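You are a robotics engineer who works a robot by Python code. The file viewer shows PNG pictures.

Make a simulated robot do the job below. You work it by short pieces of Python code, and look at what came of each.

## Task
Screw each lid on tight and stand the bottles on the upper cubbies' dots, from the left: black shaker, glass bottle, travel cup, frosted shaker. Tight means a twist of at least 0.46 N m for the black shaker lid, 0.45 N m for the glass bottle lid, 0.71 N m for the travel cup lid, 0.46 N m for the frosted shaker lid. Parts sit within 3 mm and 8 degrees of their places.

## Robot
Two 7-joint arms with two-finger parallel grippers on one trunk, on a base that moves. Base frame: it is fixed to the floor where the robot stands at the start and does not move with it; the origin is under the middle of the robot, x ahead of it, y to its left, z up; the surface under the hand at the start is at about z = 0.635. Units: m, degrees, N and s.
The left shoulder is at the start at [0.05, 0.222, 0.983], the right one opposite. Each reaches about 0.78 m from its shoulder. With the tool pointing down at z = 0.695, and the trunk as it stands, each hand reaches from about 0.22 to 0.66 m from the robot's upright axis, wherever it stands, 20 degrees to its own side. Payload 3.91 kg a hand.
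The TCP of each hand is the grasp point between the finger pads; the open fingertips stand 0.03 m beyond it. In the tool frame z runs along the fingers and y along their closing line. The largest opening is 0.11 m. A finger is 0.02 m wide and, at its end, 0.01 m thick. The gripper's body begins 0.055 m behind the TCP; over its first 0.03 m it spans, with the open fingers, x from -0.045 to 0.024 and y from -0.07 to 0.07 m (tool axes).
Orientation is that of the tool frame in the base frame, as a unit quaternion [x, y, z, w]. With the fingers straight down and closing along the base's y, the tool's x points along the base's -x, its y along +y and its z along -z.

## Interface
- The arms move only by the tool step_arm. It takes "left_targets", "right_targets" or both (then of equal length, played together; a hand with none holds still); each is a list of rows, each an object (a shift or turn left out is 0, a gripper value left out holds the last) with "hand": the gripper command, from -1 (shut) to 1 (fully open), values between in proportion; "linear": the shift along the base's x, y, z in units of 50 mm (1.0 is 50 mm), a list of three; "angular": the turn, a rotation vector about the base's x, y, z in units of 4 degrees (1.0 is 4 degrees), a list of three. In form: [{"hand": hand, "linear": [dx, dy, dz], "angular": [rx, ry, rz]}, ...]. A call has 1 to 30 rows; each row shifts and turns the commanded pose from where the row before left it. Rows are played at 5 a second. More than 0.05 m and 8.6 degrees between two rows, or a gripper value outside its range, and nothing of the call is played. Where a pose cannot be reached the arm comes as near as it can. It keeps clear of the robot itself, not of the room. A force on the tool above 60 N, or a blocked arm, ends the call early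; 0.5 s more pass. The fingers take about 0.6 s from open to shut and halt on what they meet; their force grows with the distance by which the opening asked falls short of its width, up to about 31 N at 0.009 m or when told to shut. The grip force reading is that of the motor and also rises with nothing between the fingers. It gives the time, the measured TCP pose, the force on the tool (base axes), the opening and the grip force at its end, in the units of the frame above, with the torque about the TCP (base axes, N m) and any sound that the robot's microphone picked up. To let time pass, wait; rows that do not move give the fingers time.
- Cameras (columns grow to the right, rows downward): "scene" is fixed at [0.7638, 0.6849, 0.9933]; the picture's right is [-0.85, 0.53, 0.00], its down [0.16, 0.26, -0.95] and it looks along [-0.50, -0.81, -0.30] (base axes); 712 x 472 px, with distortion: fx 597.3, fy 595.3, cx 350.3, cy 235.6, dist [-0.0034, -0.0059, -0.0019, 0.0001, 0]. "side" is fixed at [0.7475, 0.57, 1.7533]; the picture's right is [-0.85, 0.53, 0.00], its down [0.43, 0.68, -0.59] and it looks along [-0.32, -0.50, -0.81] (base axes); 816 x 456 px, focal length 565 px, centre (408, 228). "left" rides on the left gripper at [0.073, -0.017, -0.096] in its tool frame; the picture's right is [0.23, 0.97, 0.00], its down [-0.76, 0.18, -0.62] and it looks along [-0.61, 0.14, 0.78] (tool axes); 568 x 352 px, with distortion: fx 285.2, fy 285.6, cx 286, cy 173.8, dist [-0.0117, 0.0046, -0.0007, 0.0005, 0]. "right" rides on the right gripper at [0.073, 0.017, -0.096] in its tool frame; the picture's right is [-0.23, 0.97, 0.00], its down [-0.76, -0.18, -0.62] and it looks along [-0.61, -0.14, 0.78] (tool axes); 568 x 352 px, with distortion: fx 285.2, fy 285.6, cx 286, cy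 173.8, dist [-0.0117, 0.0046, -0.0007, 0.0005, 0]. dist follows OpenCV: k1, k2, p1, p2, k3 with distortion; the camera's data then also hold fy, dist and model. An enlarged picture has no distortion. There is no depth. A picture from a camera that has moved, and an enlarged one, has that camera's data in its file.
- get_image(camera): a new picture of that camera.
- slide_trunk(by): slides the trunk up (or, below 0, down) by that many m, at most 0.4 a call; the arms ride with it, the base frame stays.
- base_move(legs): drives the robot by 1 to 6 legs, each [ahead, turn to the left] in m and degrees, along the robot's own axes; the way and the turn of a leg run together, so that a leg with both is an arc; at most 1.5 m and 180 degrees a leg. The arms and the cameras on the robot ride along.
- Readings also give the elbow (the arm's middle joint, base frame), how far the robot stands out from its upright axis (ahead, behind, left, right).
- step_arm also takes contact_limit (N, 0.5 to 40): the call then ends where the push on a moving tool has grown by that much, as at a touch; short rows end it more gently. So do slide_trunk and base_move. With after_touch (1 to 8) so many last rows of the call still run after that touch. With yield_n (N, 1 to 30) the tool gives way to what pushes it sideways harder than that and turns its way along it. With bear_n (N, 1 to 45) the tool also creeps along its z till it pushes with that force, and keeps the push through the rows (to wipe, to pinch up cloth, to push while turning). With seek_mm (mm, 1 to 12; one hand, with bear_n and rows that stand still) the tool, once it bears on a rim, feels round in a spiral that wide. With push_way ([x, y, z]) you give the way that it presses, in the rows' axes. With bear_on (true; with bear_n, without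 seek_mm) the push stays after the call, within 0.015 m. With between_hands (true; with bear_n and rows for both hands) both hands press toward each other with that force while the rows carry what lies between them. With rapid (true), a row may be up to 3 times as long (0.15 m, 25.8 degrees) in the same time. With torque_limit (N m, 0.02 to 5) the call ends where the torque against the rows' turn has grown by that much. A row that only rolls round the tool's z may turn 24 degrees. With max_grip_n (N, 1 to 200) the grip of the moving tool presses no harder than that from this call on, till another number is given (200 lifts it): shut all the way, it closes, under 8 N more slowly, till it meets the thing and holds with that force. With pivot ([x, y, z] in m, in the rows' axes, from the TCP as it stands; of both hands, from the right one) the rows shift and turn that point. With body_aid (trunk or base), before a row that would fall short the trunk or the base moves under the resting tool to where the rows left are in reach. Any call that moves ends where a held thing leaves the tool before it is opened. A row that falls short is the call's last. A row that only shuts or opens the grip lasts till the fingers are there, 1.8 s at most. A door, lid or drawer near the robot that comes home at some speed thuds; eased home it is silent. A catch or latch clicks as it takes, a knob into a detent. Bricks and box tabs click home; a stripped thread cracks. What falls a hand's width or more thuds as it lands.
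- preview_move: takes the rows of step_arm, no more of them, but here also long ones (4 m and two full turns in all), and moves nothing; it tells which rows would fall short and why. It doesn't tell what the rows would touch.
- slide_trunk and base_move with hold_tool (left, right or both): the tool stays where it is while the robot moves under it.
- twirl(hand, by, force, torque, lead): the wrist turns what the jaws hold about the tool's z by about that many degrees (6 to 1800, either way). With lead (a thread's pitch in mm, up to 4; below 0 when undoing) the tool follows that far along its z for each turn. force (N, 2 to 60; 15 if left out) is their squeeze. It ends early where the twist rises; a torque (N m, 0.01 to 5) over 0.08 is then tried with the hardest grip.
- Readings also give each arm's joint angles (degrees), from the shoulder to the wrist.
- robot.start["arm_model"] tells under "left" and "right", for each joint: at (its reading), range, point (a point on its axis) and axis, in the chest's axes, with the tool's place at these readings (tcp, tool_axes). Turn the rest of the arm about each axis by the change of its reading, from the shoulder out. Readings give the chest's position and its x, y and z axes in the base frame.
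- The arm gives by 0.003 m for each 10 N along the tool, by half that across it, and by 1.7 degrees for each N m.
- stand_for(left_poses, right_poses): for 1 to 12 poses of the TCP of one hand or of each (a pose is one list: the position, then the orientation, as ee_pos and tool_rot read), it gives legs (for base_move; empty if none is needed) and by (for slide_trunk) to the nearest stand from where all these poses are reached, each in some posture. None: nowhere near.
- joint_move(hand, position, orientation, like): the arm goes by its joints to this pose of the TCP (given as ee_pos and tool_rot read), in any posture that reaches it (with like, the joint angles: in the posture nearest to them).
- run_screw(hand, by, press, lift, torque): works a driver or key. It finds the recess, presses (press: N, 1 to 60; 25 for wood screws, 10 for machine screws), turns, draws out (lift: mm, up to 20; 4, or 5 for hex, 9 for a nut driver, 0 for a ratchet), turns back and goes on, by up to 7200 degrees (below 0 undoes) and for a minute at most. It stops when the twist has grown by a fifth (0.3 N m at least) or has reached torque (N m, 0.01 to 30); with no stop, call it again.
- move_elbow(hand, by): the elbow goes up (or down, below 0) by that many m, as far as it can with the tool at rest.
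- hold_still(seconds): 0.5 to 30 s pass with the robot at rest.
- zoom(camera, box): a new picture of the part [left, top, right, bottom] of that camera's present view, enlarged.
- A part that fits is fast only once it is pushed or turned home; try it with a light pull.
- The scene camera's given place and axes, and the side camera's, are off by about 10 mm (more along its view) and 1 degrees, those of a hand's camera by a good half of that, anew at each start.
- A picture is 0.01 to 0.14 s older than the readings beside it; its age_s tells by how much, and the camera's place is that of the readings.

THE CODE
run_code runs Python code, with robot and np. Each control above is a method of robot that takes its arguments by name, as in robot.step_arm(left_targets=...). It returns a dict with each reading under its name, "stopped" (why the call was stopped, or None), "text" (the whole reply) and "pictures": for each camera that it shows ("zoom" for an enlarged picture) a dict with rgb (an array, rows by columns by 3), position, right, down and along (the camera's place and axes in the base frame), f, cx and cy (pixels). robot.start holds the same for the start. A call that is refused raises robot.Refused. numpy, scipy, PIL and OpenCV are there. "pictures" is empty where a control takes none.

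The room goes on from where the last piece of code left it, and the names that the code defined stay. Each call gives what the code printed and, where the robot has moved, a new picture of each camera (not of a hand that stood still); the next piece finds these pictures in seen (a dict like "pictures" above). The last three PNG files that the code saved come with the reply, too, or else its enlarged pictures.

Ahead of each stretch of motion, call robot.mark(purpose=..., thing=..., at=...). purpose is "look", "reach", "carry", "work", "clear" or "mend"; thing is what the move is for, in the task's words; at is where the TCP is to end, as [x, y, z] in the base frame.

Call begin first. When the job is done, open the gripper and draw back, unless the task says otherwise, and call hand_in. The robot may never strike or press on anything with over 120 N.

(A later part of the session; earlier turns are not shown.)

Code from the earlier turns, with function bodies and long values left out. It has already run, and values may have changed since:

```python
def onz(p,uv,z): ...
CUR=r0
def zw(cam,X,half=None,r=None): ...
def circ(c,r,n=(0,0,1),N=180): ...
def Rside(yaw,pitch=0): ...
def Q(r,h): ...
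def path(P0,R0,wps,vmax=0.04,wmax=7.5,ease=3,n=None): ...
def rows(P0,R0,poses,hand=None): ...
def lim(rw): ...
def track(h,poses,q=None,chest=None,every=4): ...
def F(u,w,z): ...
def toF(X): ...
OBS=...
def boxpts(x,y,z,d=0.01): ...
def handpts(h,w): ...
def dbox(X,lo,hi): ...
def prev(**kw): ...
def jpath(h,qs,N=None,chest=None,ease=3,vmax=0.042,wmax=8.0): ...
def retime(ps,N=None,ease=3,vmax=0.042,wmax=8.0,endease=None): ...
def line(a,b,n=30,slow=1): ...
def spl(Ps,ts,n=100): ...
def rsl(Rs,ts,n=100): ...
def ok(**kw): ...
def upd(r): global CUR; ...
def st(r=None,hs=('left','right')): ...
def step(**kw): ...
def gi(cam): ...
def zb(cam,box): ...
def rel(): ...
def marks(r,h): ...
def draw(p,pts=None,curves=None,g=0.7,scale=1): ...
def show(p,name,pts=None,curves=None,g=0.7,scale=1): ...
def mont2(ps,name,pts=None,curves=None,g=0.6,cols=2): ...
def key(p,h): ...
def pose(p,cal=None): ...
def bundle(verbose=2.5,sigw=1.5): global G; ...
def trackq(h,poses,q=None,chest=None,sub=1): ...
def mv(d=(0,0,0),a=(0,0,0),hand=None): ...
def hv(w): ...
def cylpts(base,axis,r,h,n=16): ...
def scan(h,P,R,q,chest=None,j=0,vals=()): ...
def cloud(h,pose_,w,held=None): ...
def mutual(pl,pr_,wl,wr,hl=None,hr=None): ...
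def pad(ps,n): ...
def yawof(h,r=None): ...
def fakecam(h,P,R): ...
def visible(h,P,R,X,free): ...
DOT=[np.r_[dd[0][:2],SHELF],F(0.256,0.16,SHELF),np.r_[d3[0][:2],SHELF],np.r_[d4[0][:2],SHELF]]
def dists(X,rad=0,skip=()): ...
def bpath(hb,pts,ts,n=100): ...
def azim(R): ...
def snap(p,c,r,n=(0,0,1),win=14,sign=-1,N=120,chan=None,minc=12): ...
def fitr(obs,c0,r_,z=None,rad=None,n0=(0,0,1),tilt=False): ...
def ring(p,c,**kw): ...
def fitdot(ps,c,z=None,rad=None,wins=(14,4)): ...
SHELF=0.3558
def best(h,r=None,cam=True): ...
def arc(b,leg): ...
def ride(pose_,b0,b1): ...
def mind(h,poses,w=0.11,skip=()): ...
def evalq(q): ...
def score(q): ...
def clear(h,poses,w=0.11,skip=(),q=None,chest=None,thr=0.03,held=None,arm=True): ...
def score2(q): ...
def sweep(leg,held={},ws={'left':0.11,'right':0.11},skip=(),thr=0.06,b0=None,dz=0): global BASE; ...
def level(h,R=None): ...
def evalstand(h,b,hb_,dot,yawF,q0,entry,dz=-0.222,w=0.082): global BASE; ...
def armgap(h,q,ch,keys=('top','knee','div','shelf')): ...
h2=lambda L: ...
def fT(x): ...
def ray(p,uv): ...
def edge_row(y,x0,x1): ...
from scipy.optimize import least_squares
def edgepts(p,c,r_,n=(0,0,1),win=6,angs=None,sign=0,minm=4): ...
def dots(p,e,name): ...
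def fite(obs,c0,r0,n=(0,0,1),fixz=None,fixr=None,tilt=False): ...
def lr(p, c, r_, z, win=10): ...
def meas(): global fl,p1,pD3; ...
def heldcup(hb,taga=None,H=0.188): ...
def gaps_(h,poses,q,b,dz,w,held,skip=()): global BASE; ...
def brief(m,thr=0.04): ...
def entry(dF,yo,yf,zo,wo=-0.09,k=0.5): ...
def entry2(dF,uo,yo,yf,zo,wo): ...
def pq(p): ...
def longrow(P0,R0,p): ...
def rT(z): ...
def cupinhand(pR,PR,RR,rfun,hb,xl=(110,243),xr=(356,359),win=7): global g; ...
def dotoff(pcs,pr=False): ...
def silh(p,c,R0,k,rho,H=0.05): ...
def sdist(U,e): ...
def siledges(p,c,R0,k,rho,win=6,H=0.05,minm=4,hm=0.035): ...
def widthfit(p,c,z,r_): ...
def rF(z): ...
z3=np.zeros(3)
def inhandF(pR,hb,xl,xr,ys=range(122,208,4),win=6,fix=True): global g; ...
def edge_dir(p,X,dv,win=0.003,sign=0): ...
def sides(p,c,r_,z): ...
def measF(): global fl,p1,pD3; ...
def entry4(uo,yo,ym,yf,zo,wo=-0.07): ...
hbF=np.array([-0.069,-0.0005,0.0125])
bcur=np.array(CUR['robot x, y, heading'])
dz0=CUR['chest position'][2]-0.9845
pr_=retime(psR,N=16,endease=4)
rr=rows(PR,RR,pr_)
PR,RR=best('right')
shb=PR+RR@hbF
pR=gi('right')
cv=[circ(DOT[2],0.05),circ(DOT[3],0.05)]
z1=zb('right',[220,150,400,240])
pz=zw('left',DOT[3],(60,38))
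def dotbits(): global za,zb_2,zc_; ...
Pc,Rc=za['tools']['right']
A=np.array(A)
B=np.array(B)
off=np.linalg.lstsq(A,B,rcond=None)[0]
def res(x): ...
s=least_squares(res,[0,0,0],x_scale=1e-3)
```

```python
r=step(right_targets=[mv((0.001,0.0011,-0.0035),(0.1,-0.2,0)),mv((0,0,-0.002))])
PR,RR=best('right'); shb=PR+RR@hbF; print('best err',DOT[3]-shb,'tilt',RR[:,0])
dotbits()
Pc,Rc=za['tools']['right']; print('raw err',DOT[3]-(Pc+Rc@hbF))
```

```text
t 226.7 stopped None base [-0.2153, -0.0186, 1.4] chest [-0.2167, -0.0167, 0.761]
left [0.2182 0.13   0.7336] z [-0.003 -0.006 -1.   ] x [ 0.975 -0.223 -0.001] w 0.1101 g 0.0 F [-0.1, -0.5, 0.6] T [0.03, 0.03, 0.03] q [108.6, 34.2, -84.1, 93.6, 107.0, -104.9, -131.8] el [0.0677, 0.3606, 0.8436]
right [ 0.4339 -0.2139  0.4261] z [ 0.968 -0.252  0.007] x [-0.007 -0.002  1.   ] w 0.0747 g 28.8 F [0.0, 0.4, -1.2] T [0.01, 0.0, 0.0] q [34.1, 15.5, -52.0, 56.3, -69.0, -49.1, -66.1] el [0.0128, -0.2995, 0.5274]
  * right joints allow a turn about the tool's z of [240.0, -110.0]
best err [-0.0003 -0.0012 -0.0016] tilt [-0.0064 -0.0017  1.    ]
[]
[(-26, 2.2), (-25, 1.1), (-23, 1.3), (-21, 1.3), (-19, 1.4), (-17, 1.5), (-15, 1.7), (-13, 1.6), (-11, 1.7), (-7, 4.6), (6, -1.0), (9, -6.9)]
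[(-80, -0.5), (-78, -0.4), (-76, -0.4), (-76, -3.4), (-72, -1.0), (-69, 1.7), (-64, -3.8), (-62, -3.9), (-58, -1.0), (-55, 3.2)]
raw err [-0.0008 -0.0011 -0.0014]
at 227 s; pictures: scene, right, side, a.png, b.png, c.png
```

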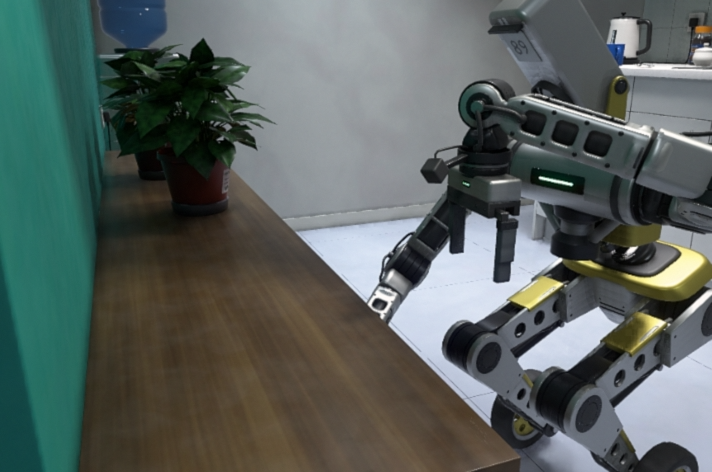

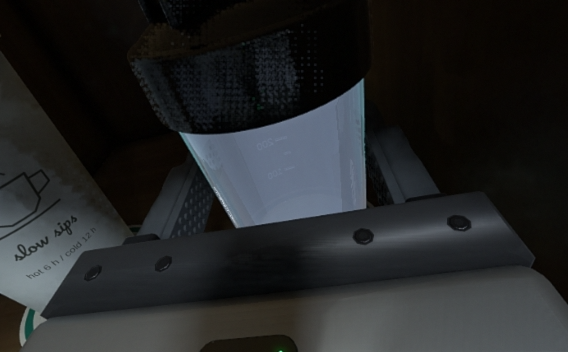

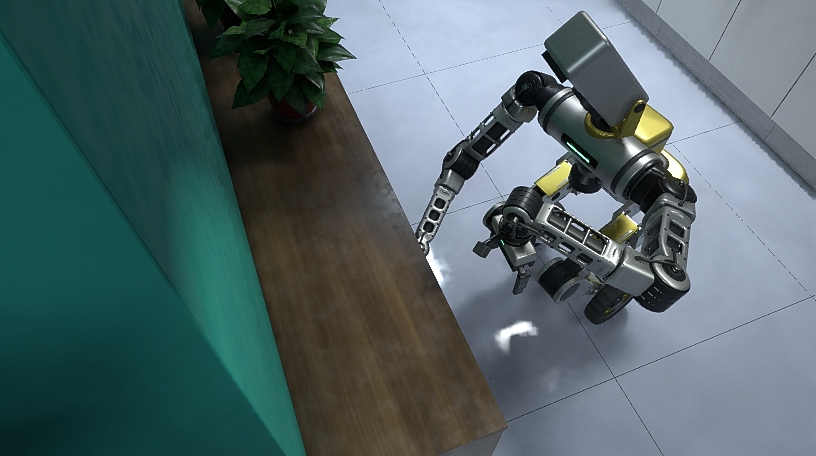

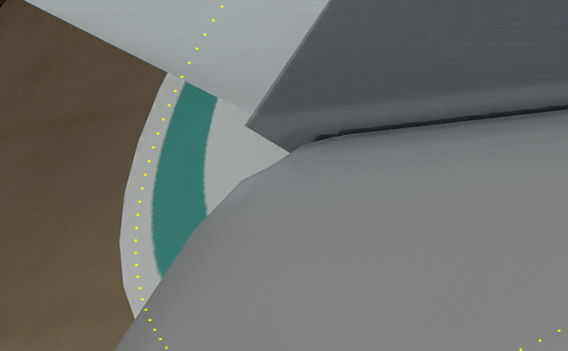

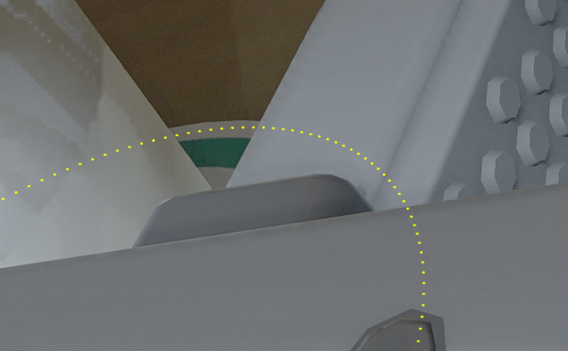

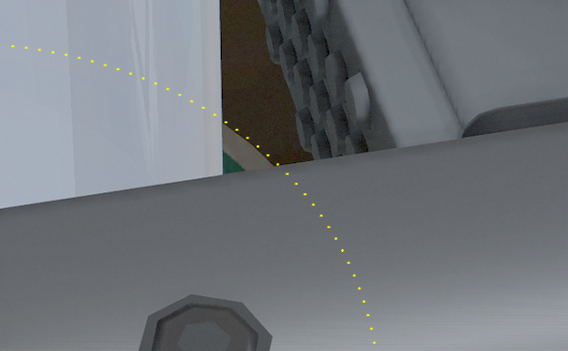

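```python
r=step(right_targets=[mv((0,0,-0.0015),(0,0.15,0)),mv((0,0,-0.0015)),mv((0,0,-0.001)),mv((0,0,-0.001))],contact_limit=2.5)
PR,RR=best('right'); shb=PR+RR@hbF; print('best err',DOT[3]-shb,'tilt',RR[:,0])
dotbits()
Pc,Rc=za['tools']['right']; print('raw err',DOT[3]-(Pc+Rc@hbF))
pR=gi('right'); yz=inhandF(pR,hbF,(174,235),(363,365),ys=range(145,208,3),win=8)
```

```text
t 227.8 stopped stopped in row 3 (right hand): the force on the tool changed by as much as was asked; the commanded pose now lies on the row's line, as far along as the tool got base [-0.2152, -0.0186, 1.4] chest [-0.2168, -0.0167, 0.761]
left [0.2182 0.1301 0.7337] z [-0.003 -0.006 -1.   ] x [ 0.975 -0.223 -0.001] w 0.1101 g 0.1 F [-0.6, -0.5, -0.1] T [0.0, 0.01, 0.03] q [108.6, 34.2, -84.1, 93.6, 107.0, -104.9, -131.8] el [0.0677, 0.3606, 0.8436]
right [ 0.4336 -0.2138  0.4243] z [ 0.968 -0.251  0.005] x [-0.006 -0.001  1.   ] w 0.0747 g 29.0 F [0.2, 0.6, 0.7] T [-0.02, 0.02, 0.01] q [34.1, 15.4, -52.0, 55.9, -69.2, -49.0, -65.8] el [0.0128, -0.2995, 0.5274]
  * right joints allow a turn about the tool's z of [240.0, -110.0]
  * stopped in row 3 (right hand) the force on the tool changed by as much as was asked; the commanded pose now lies on the row's line, as far along as the tool got
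best err [-0.0001 -0.001  -0.0001] tilt [-0.0051 -0.0006  1.    ]
[]
[(-29, 1.7), (-28, 0.6), (-26, 0.6), (-23, 0.8), (-21, 0.9), (-19, 0.9), (-17, 0.9), (-15, 1.1), (-13, 1.0), (-11, 1.1), (-9, 1.5)]
[(-80, -0.9), (-78, -0.7), (-76, -0.7), (-75, -2.9), (-72, -0.6), (-69, 2.0), (-62, -3.6), (-58, -0.8)]
raw err [-0.0004 -0.0011  0.0004]
in hand y,z [-0.      0.0123] 0.09
at 228 s; pictures: scene, side, a.png, b.png, c.png
```

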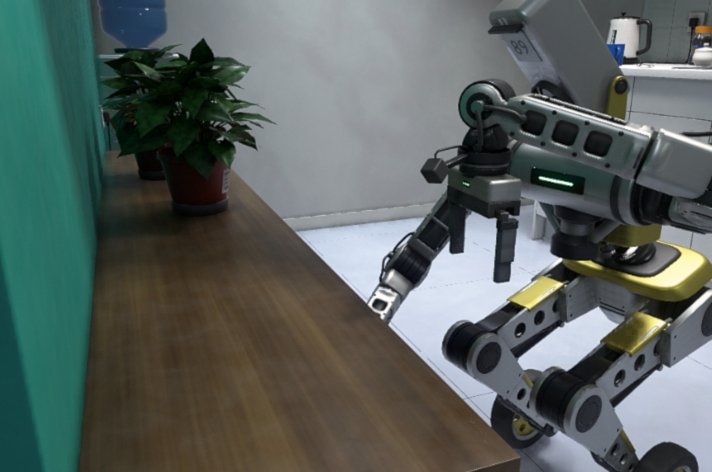

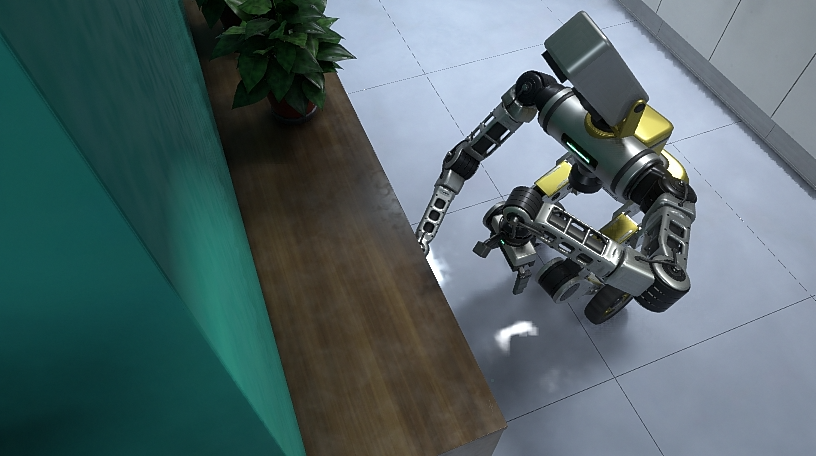

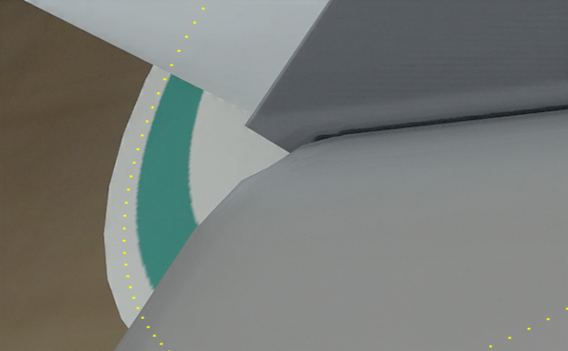

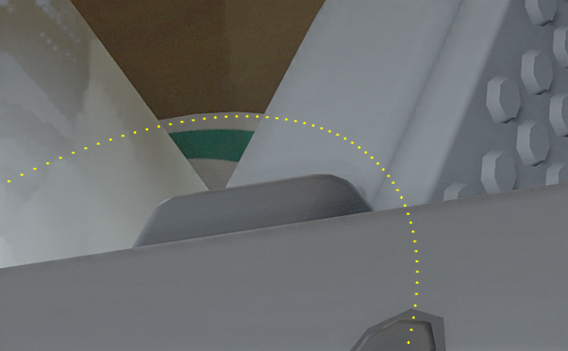

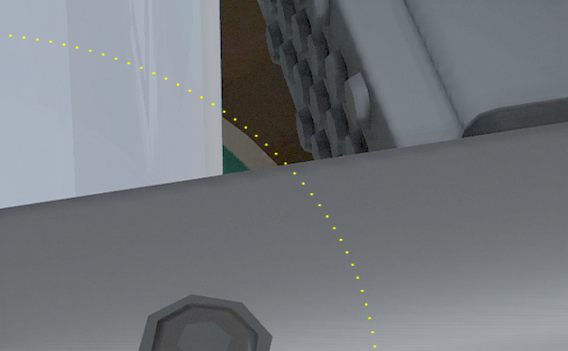

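```python
PR,RR=best('right'); zdir=np.r_[RR[:2,2],0]; zdir/=np.linalg.norm(zdir); y_=azim(RR)
OBS['frost']=[DOT[3][:2],0.0405,SHELF,SHELF+0.105]; OBS['frostT']=[DOT[3][:2],0.046,SHELF+0.105,SHELF+0.153]
Ps=[PR,PR-0.04*zdir+[0,0,0.003],PR-0.08*zdir+[0,0.002,0.022],PR-0.13*zdir+[0,0.012,0.062]]
ps=retime(list(zip(spl(Ps,[0,0.28,0.6,1]),rsl([RR,Rside(y_),Rside(y_+6)],[0,0.4,1]))),N=7,ease=2,endease=2)
qs,e,m=gaps_('right',ps,np.array(Q(CUR,'right')),bcur,dz0,0.098,None); print(np.round(qs[-1]),e,brief(m,0.05))
rr=[{'hand':hv(0.098)}]+rows(PR,RR,ps); t_=ok(right_targets=rr); print(t_)
if t_.startswith('every') and min(m.values())>0.005:
    robot.mark(purpose='clear',thing='frosted shaker',at=ps[-1][0].tolist())
    r=step(right_targets=rr)
    pR=gi('right'); cv=[circ(DOT[2],0.05),circ(DOT[3],0.05),circ(DOT[3],0.0355)]
    show(pR,'a.png',curves=cv,scale=2,g=0.6)
```

```text
[ 17.  28. -52. 101. -60. -61. -90.] 2.5542394233161182e-08 [('hand', 'frost', 0.008), ('fore', 'knee', 0.009), ('hand', 'div', 0.017), ('hand', 'shelf', 0.022), ('hand', 'frostT', 0.026), ('fore', 'shelf', 0.038), ('hand', 'travelT', 0.042), ('hand', 'travel', 0.048)]
every row is in reach
t 230.0 stopped None base [-0.2153, -0.0186, 1.4] chest [-0.2168, -0.0167, 0.761]
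left [0.2182 0.13   0.7337] z [-0.003 -0.006 -1.   ] x [ 0.975 -0.223 -0.001] w 0.1101 g 0.1 F [-0.4, 0.7, 0.0] T [0.01, -0.02, 0.02] q [108.6, 34.2, -84.1, 93.6, 107.0, -104.9, -131.8] el [0.0677, 0.3606, 0.8436]
right [ 0.3064 -0.1695  0.4884] z [ 0.989 -0.151 -0.008] x [0.009 0.001 1.   ] w 0.0975 g 0.1 F [-0.2, 0.0, -0.7] T [-0.02, 0.01, -0.01] q [16.7, 27.7, -51.0, 101.4, -59.0, -60.1, -90.8] el [-0.0664, -0.3578, 0.5049]
  * right joints allow a turn about the tool's z of [70.0, -130.0]
at 230 s; pictures: scene, right, side, a.png
```

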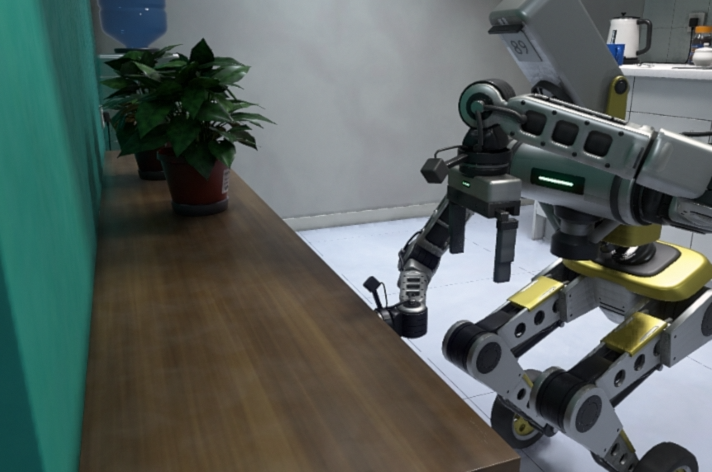

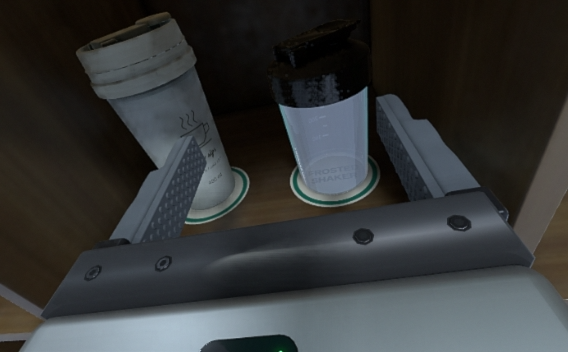

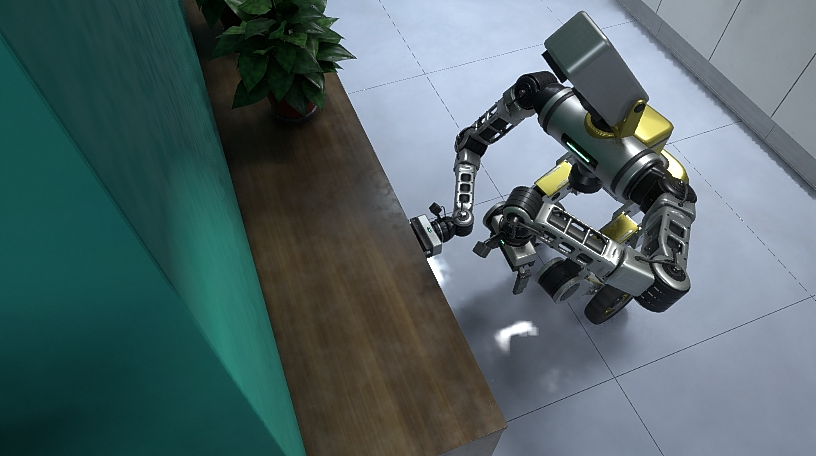

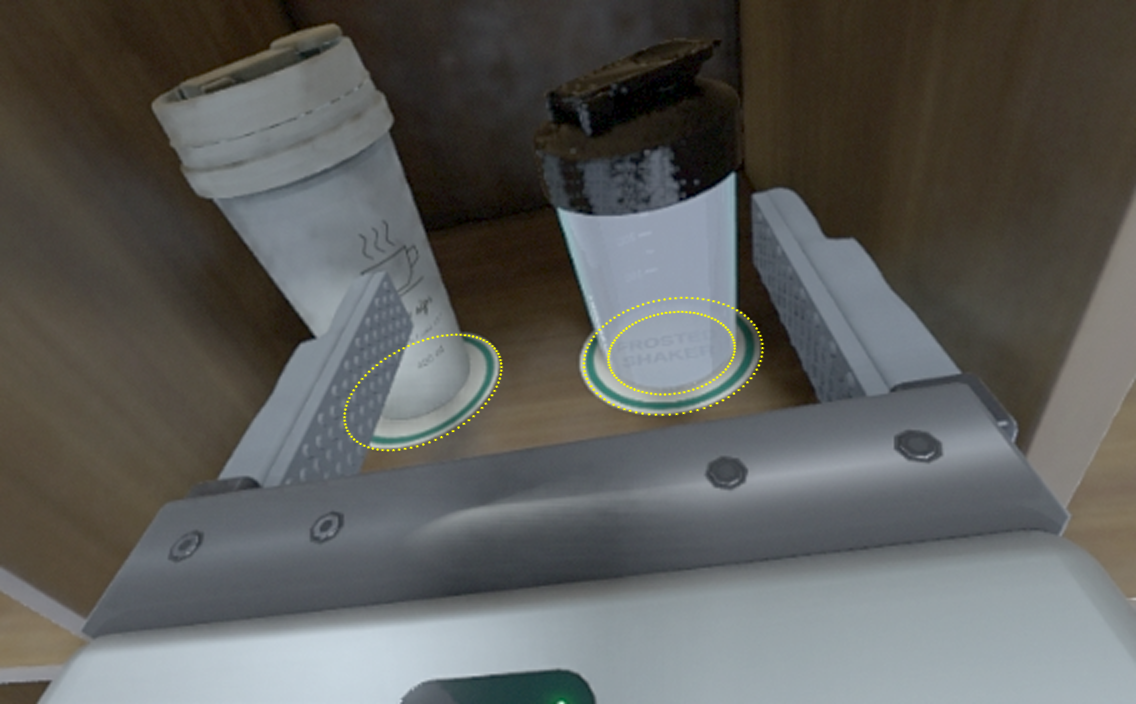

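```python
pz=zb('right',[275,135,400,213])
e=edgepts(pz,DOT[3],0.05,win=12,sign=-1,angs=[(50,295)],minm=4)
fd4=fite([(pz,e)],DOT[3],0.05,fixr=0.05); c4=fd4[0]
pz2=zb('right',[260,80,400,167])
print('frosted depth,lateral',[(z,widthfit(p,c4,c4[2]+z,rF(z))) for p,z in ((pz,0.04),(pz,0.048),(pz2,0.06),(pz2,0.075),(pz2,0.09))])
show(pz,'a.png',curves=[circ(c4,0.05),circ(c4+[0,0,0.0005],0.0352)],scale=2,g=0.7)
# travel cup from this second direction
pt=zb('right',[160,155,275,227]); e=edgepts(pt,DOT[2],0.05,win=12,sign=-1,angs=[(165,350)],minm=4)
fd3=fite([(pt,e)],DOT[2],0.05,fixr=0.05,fixz=c4[2]); c3=fd3[0]
print('dot spacing',c3-c4,DOT[2]-DOT[3])
pt2=zb('right',[90,60,240,153])
print('travel depth,lateral',[(z,widthfit(pt2,c3,c3[2]+z,rT(z))) for z in (0.085,0.10,0.115,0.13)])
o=np.array(pt2['position']); v=(c3-o)[:2]; print('view azimuth',np.degrees(np.arctan2(v[1],v[0])))
print('right side low',[sides(pt,c3,rT(z),c3[2]+z) for z in (0.03,0.04)])
show(pt,'b.png',curves=[circ(c3,0.05),circ(c3+[0,0,0.001],0.0305)],scale=2,g=0.7)
```

```text
fit [ 0.4441 -0.216   0.3583] 0.05 [0. 0. 1.] med res mm 0.04
frosted depth,lateral [(0.04, (1.5, 0.9)), (0.048, None), (0.06, (1.4, 0.9)), (0.075, (1.5, 0.9)), (0.09, (1.6, 0.8))]
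fit [ 0.4722 -0.0686  0.3583] 0.05 [0. 0. 1.] med res mm 0.04
dot spacing [0.0282 0.1474 0.    ] [0.0277 0.1485 0.    ]
travel depth,lateral [(0.085, None), (0.1, (0.8, 1.0)), (0.115, (0.6, 1.0)), (0.13, (0.5, 1.0))]
view azimuth 20.896706088879903
right side low [([2.3, 0.9], array([ 0.36, -0.93,  0.  ])), ([-2.5, None], array([ 0.36, -0.93,  0.  ]))]
at 230 s; pictures: a.png, b.png
```

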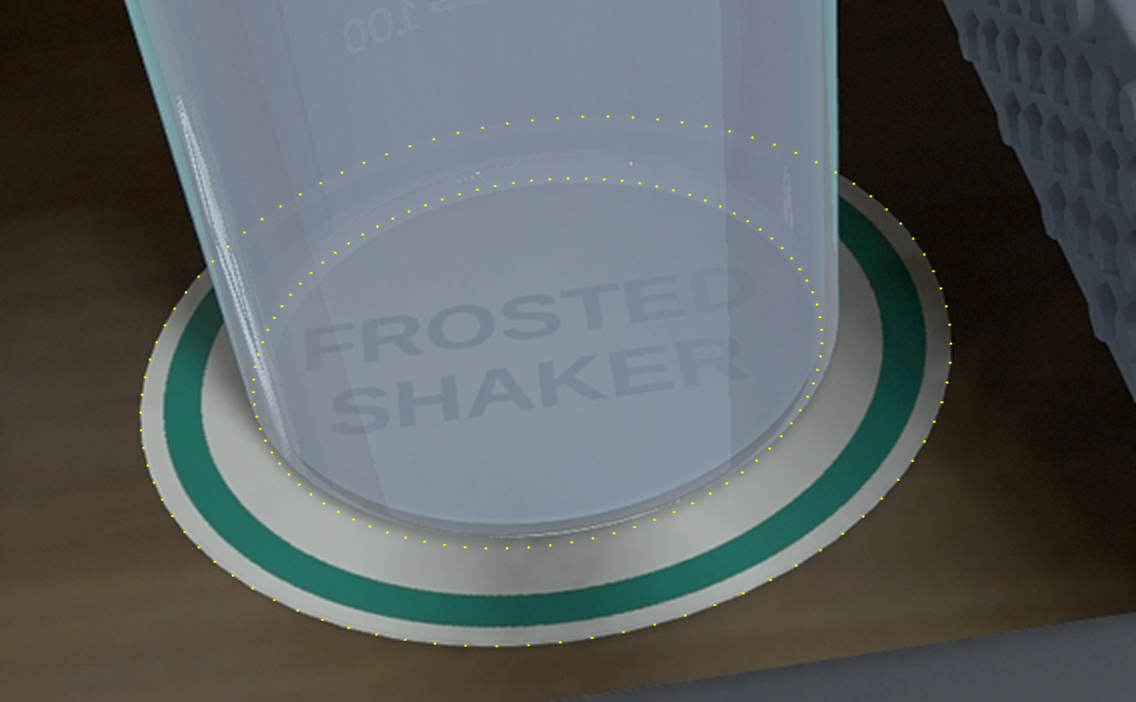

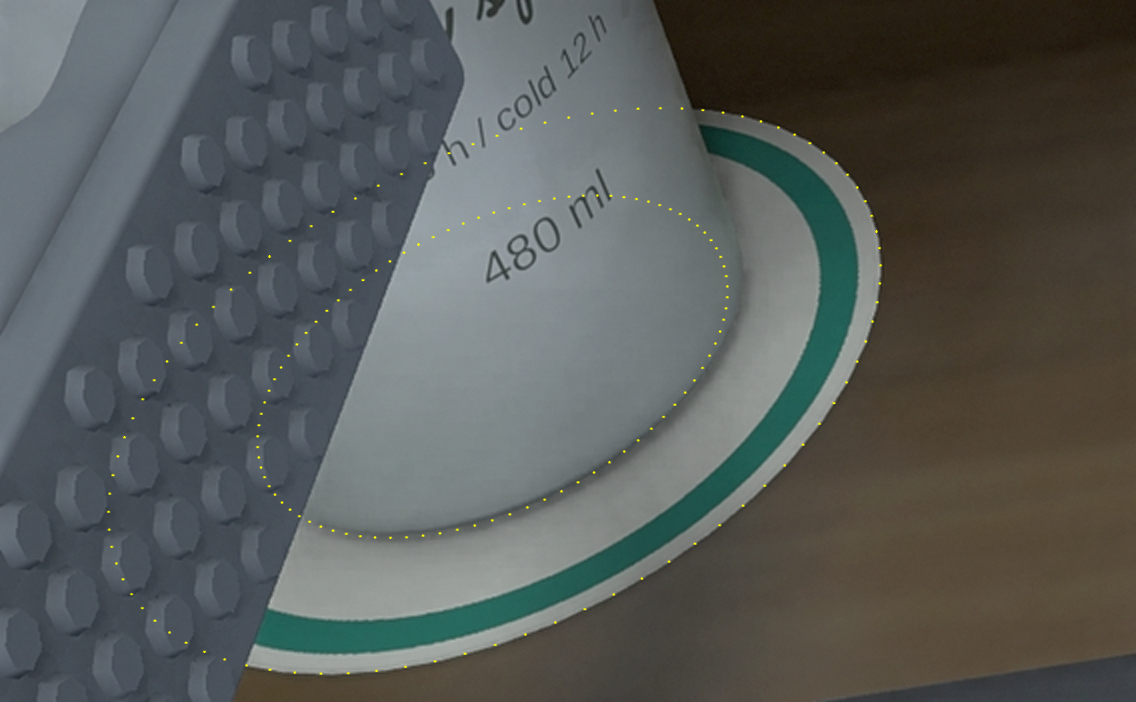

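```python
PR,RR=best('right'); f0=toF(PR); y_=azim(RR); qR=np.array(Q(CUR,'right')); print(f0,y_)
done=False
for ue,we,ze,ye in ((0.55,-0.085,0.56,22),(0.55,-0.08,0.56,28),(0.54,-0.085,0.555,35)):
    ptsX=[(f0[0],f0[1],f0[2],y_),(f0[0]-0.003,f0[1]-0.014,f0[2]+0.028,y_+6),((f0[0]+ue)/2-0.003,-0.038,ze-0.015,(y_+ye)/2+2),(ue,we,ze,ye)]
    px=retime(bpath(z3,ptsX,[0,0.25,0.58,1]),N=8,ease=2)
    qs,e,m=gaps_('right',px[1:],qR,bcur,dz0,0.11,None)
    rr=rows(PR,RR,px); rr[4]['hand']=1; t_=ok(right_targets=rr); print((ue,we,ze,ye),brief(m),t_[:120])
    if t_.startswith('every') and min(m.values())>0.012:
        robot.mark(purpose='clear',thing='frosted shaker',at=px[-1][0].tolist())
        r=step(right_targets=rr); done=True; break
print(done)
if done:
    pR=gi('right'); show(pR,'a.png',curves=[circ(d,0.05) for d in DOT],scale=2,g=0.6)
```

```text
[0.565  0.013  0.4885] -8.66795289624188
(0.55, -0.085, 0.56, 22) [('fore', 'knee', 0.025), ('hand', 'div', 0.032)] every row is in reach
t 232.0 stopped None base [-0.2152, -0.0186, 1.4] chest [-0.2168, -0.0167, 0.761]
left [0.2182 0.1301 0.7337] z [-0.003 -0.006 -1.   ] x [ 0.975 -0.223 -0.001] w 0.1101 g 0.1 F [-0.1, -0.4, 0.3] T [-0.04, 0.01, 0.0] q [108.6, 34.2, -84.1, 93.6, 107.0, -104.9, -131.8] el [0.0677, 0.3606, 0.8436]
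right [ 0.2137 -0.1356  0.5605] z [0.927 0.375 0.004] x [-0.001 -0.009  1.   ] w 0.1096 g 0.0 F [0.0, 0.1, 0.1] T [-0.02, -0.02, 0.01] q [11.4, 50.9, -52.3, 129.6, -50.5, -41.0, -91.3] el [-0.1056, -0.4564, 0.5685]
  * right joints allow a turn about the tool's z of [60.0, -100.0]
True
at 232 s; pictures: scene, right, side, a.png
```

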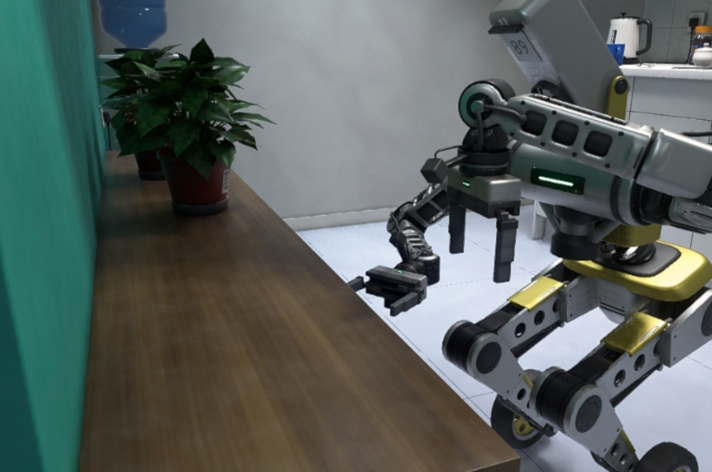

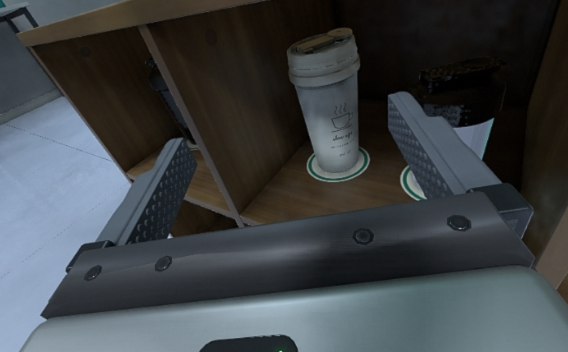

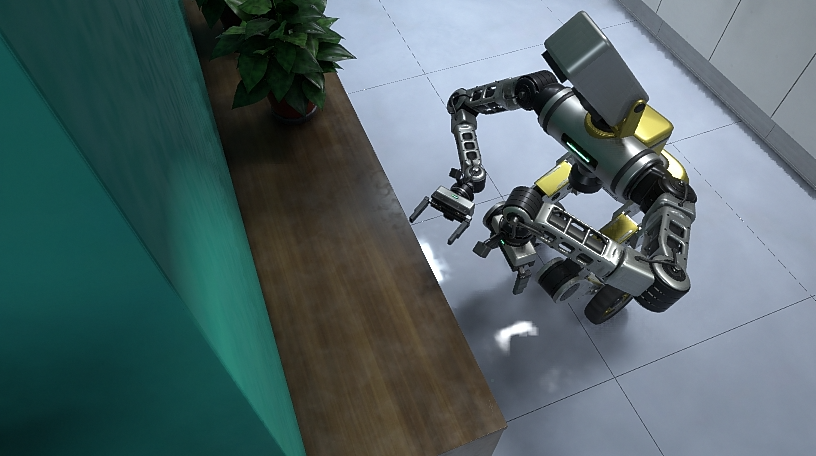

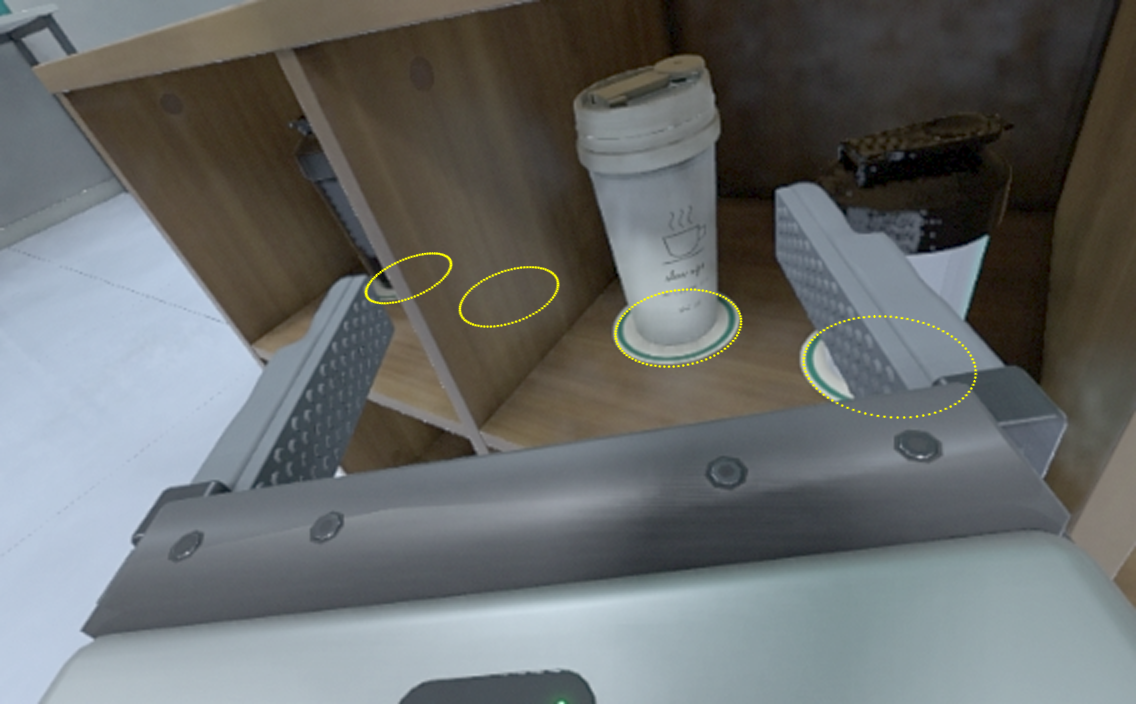

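Request:
hand_in()

```text
Handed in.
```

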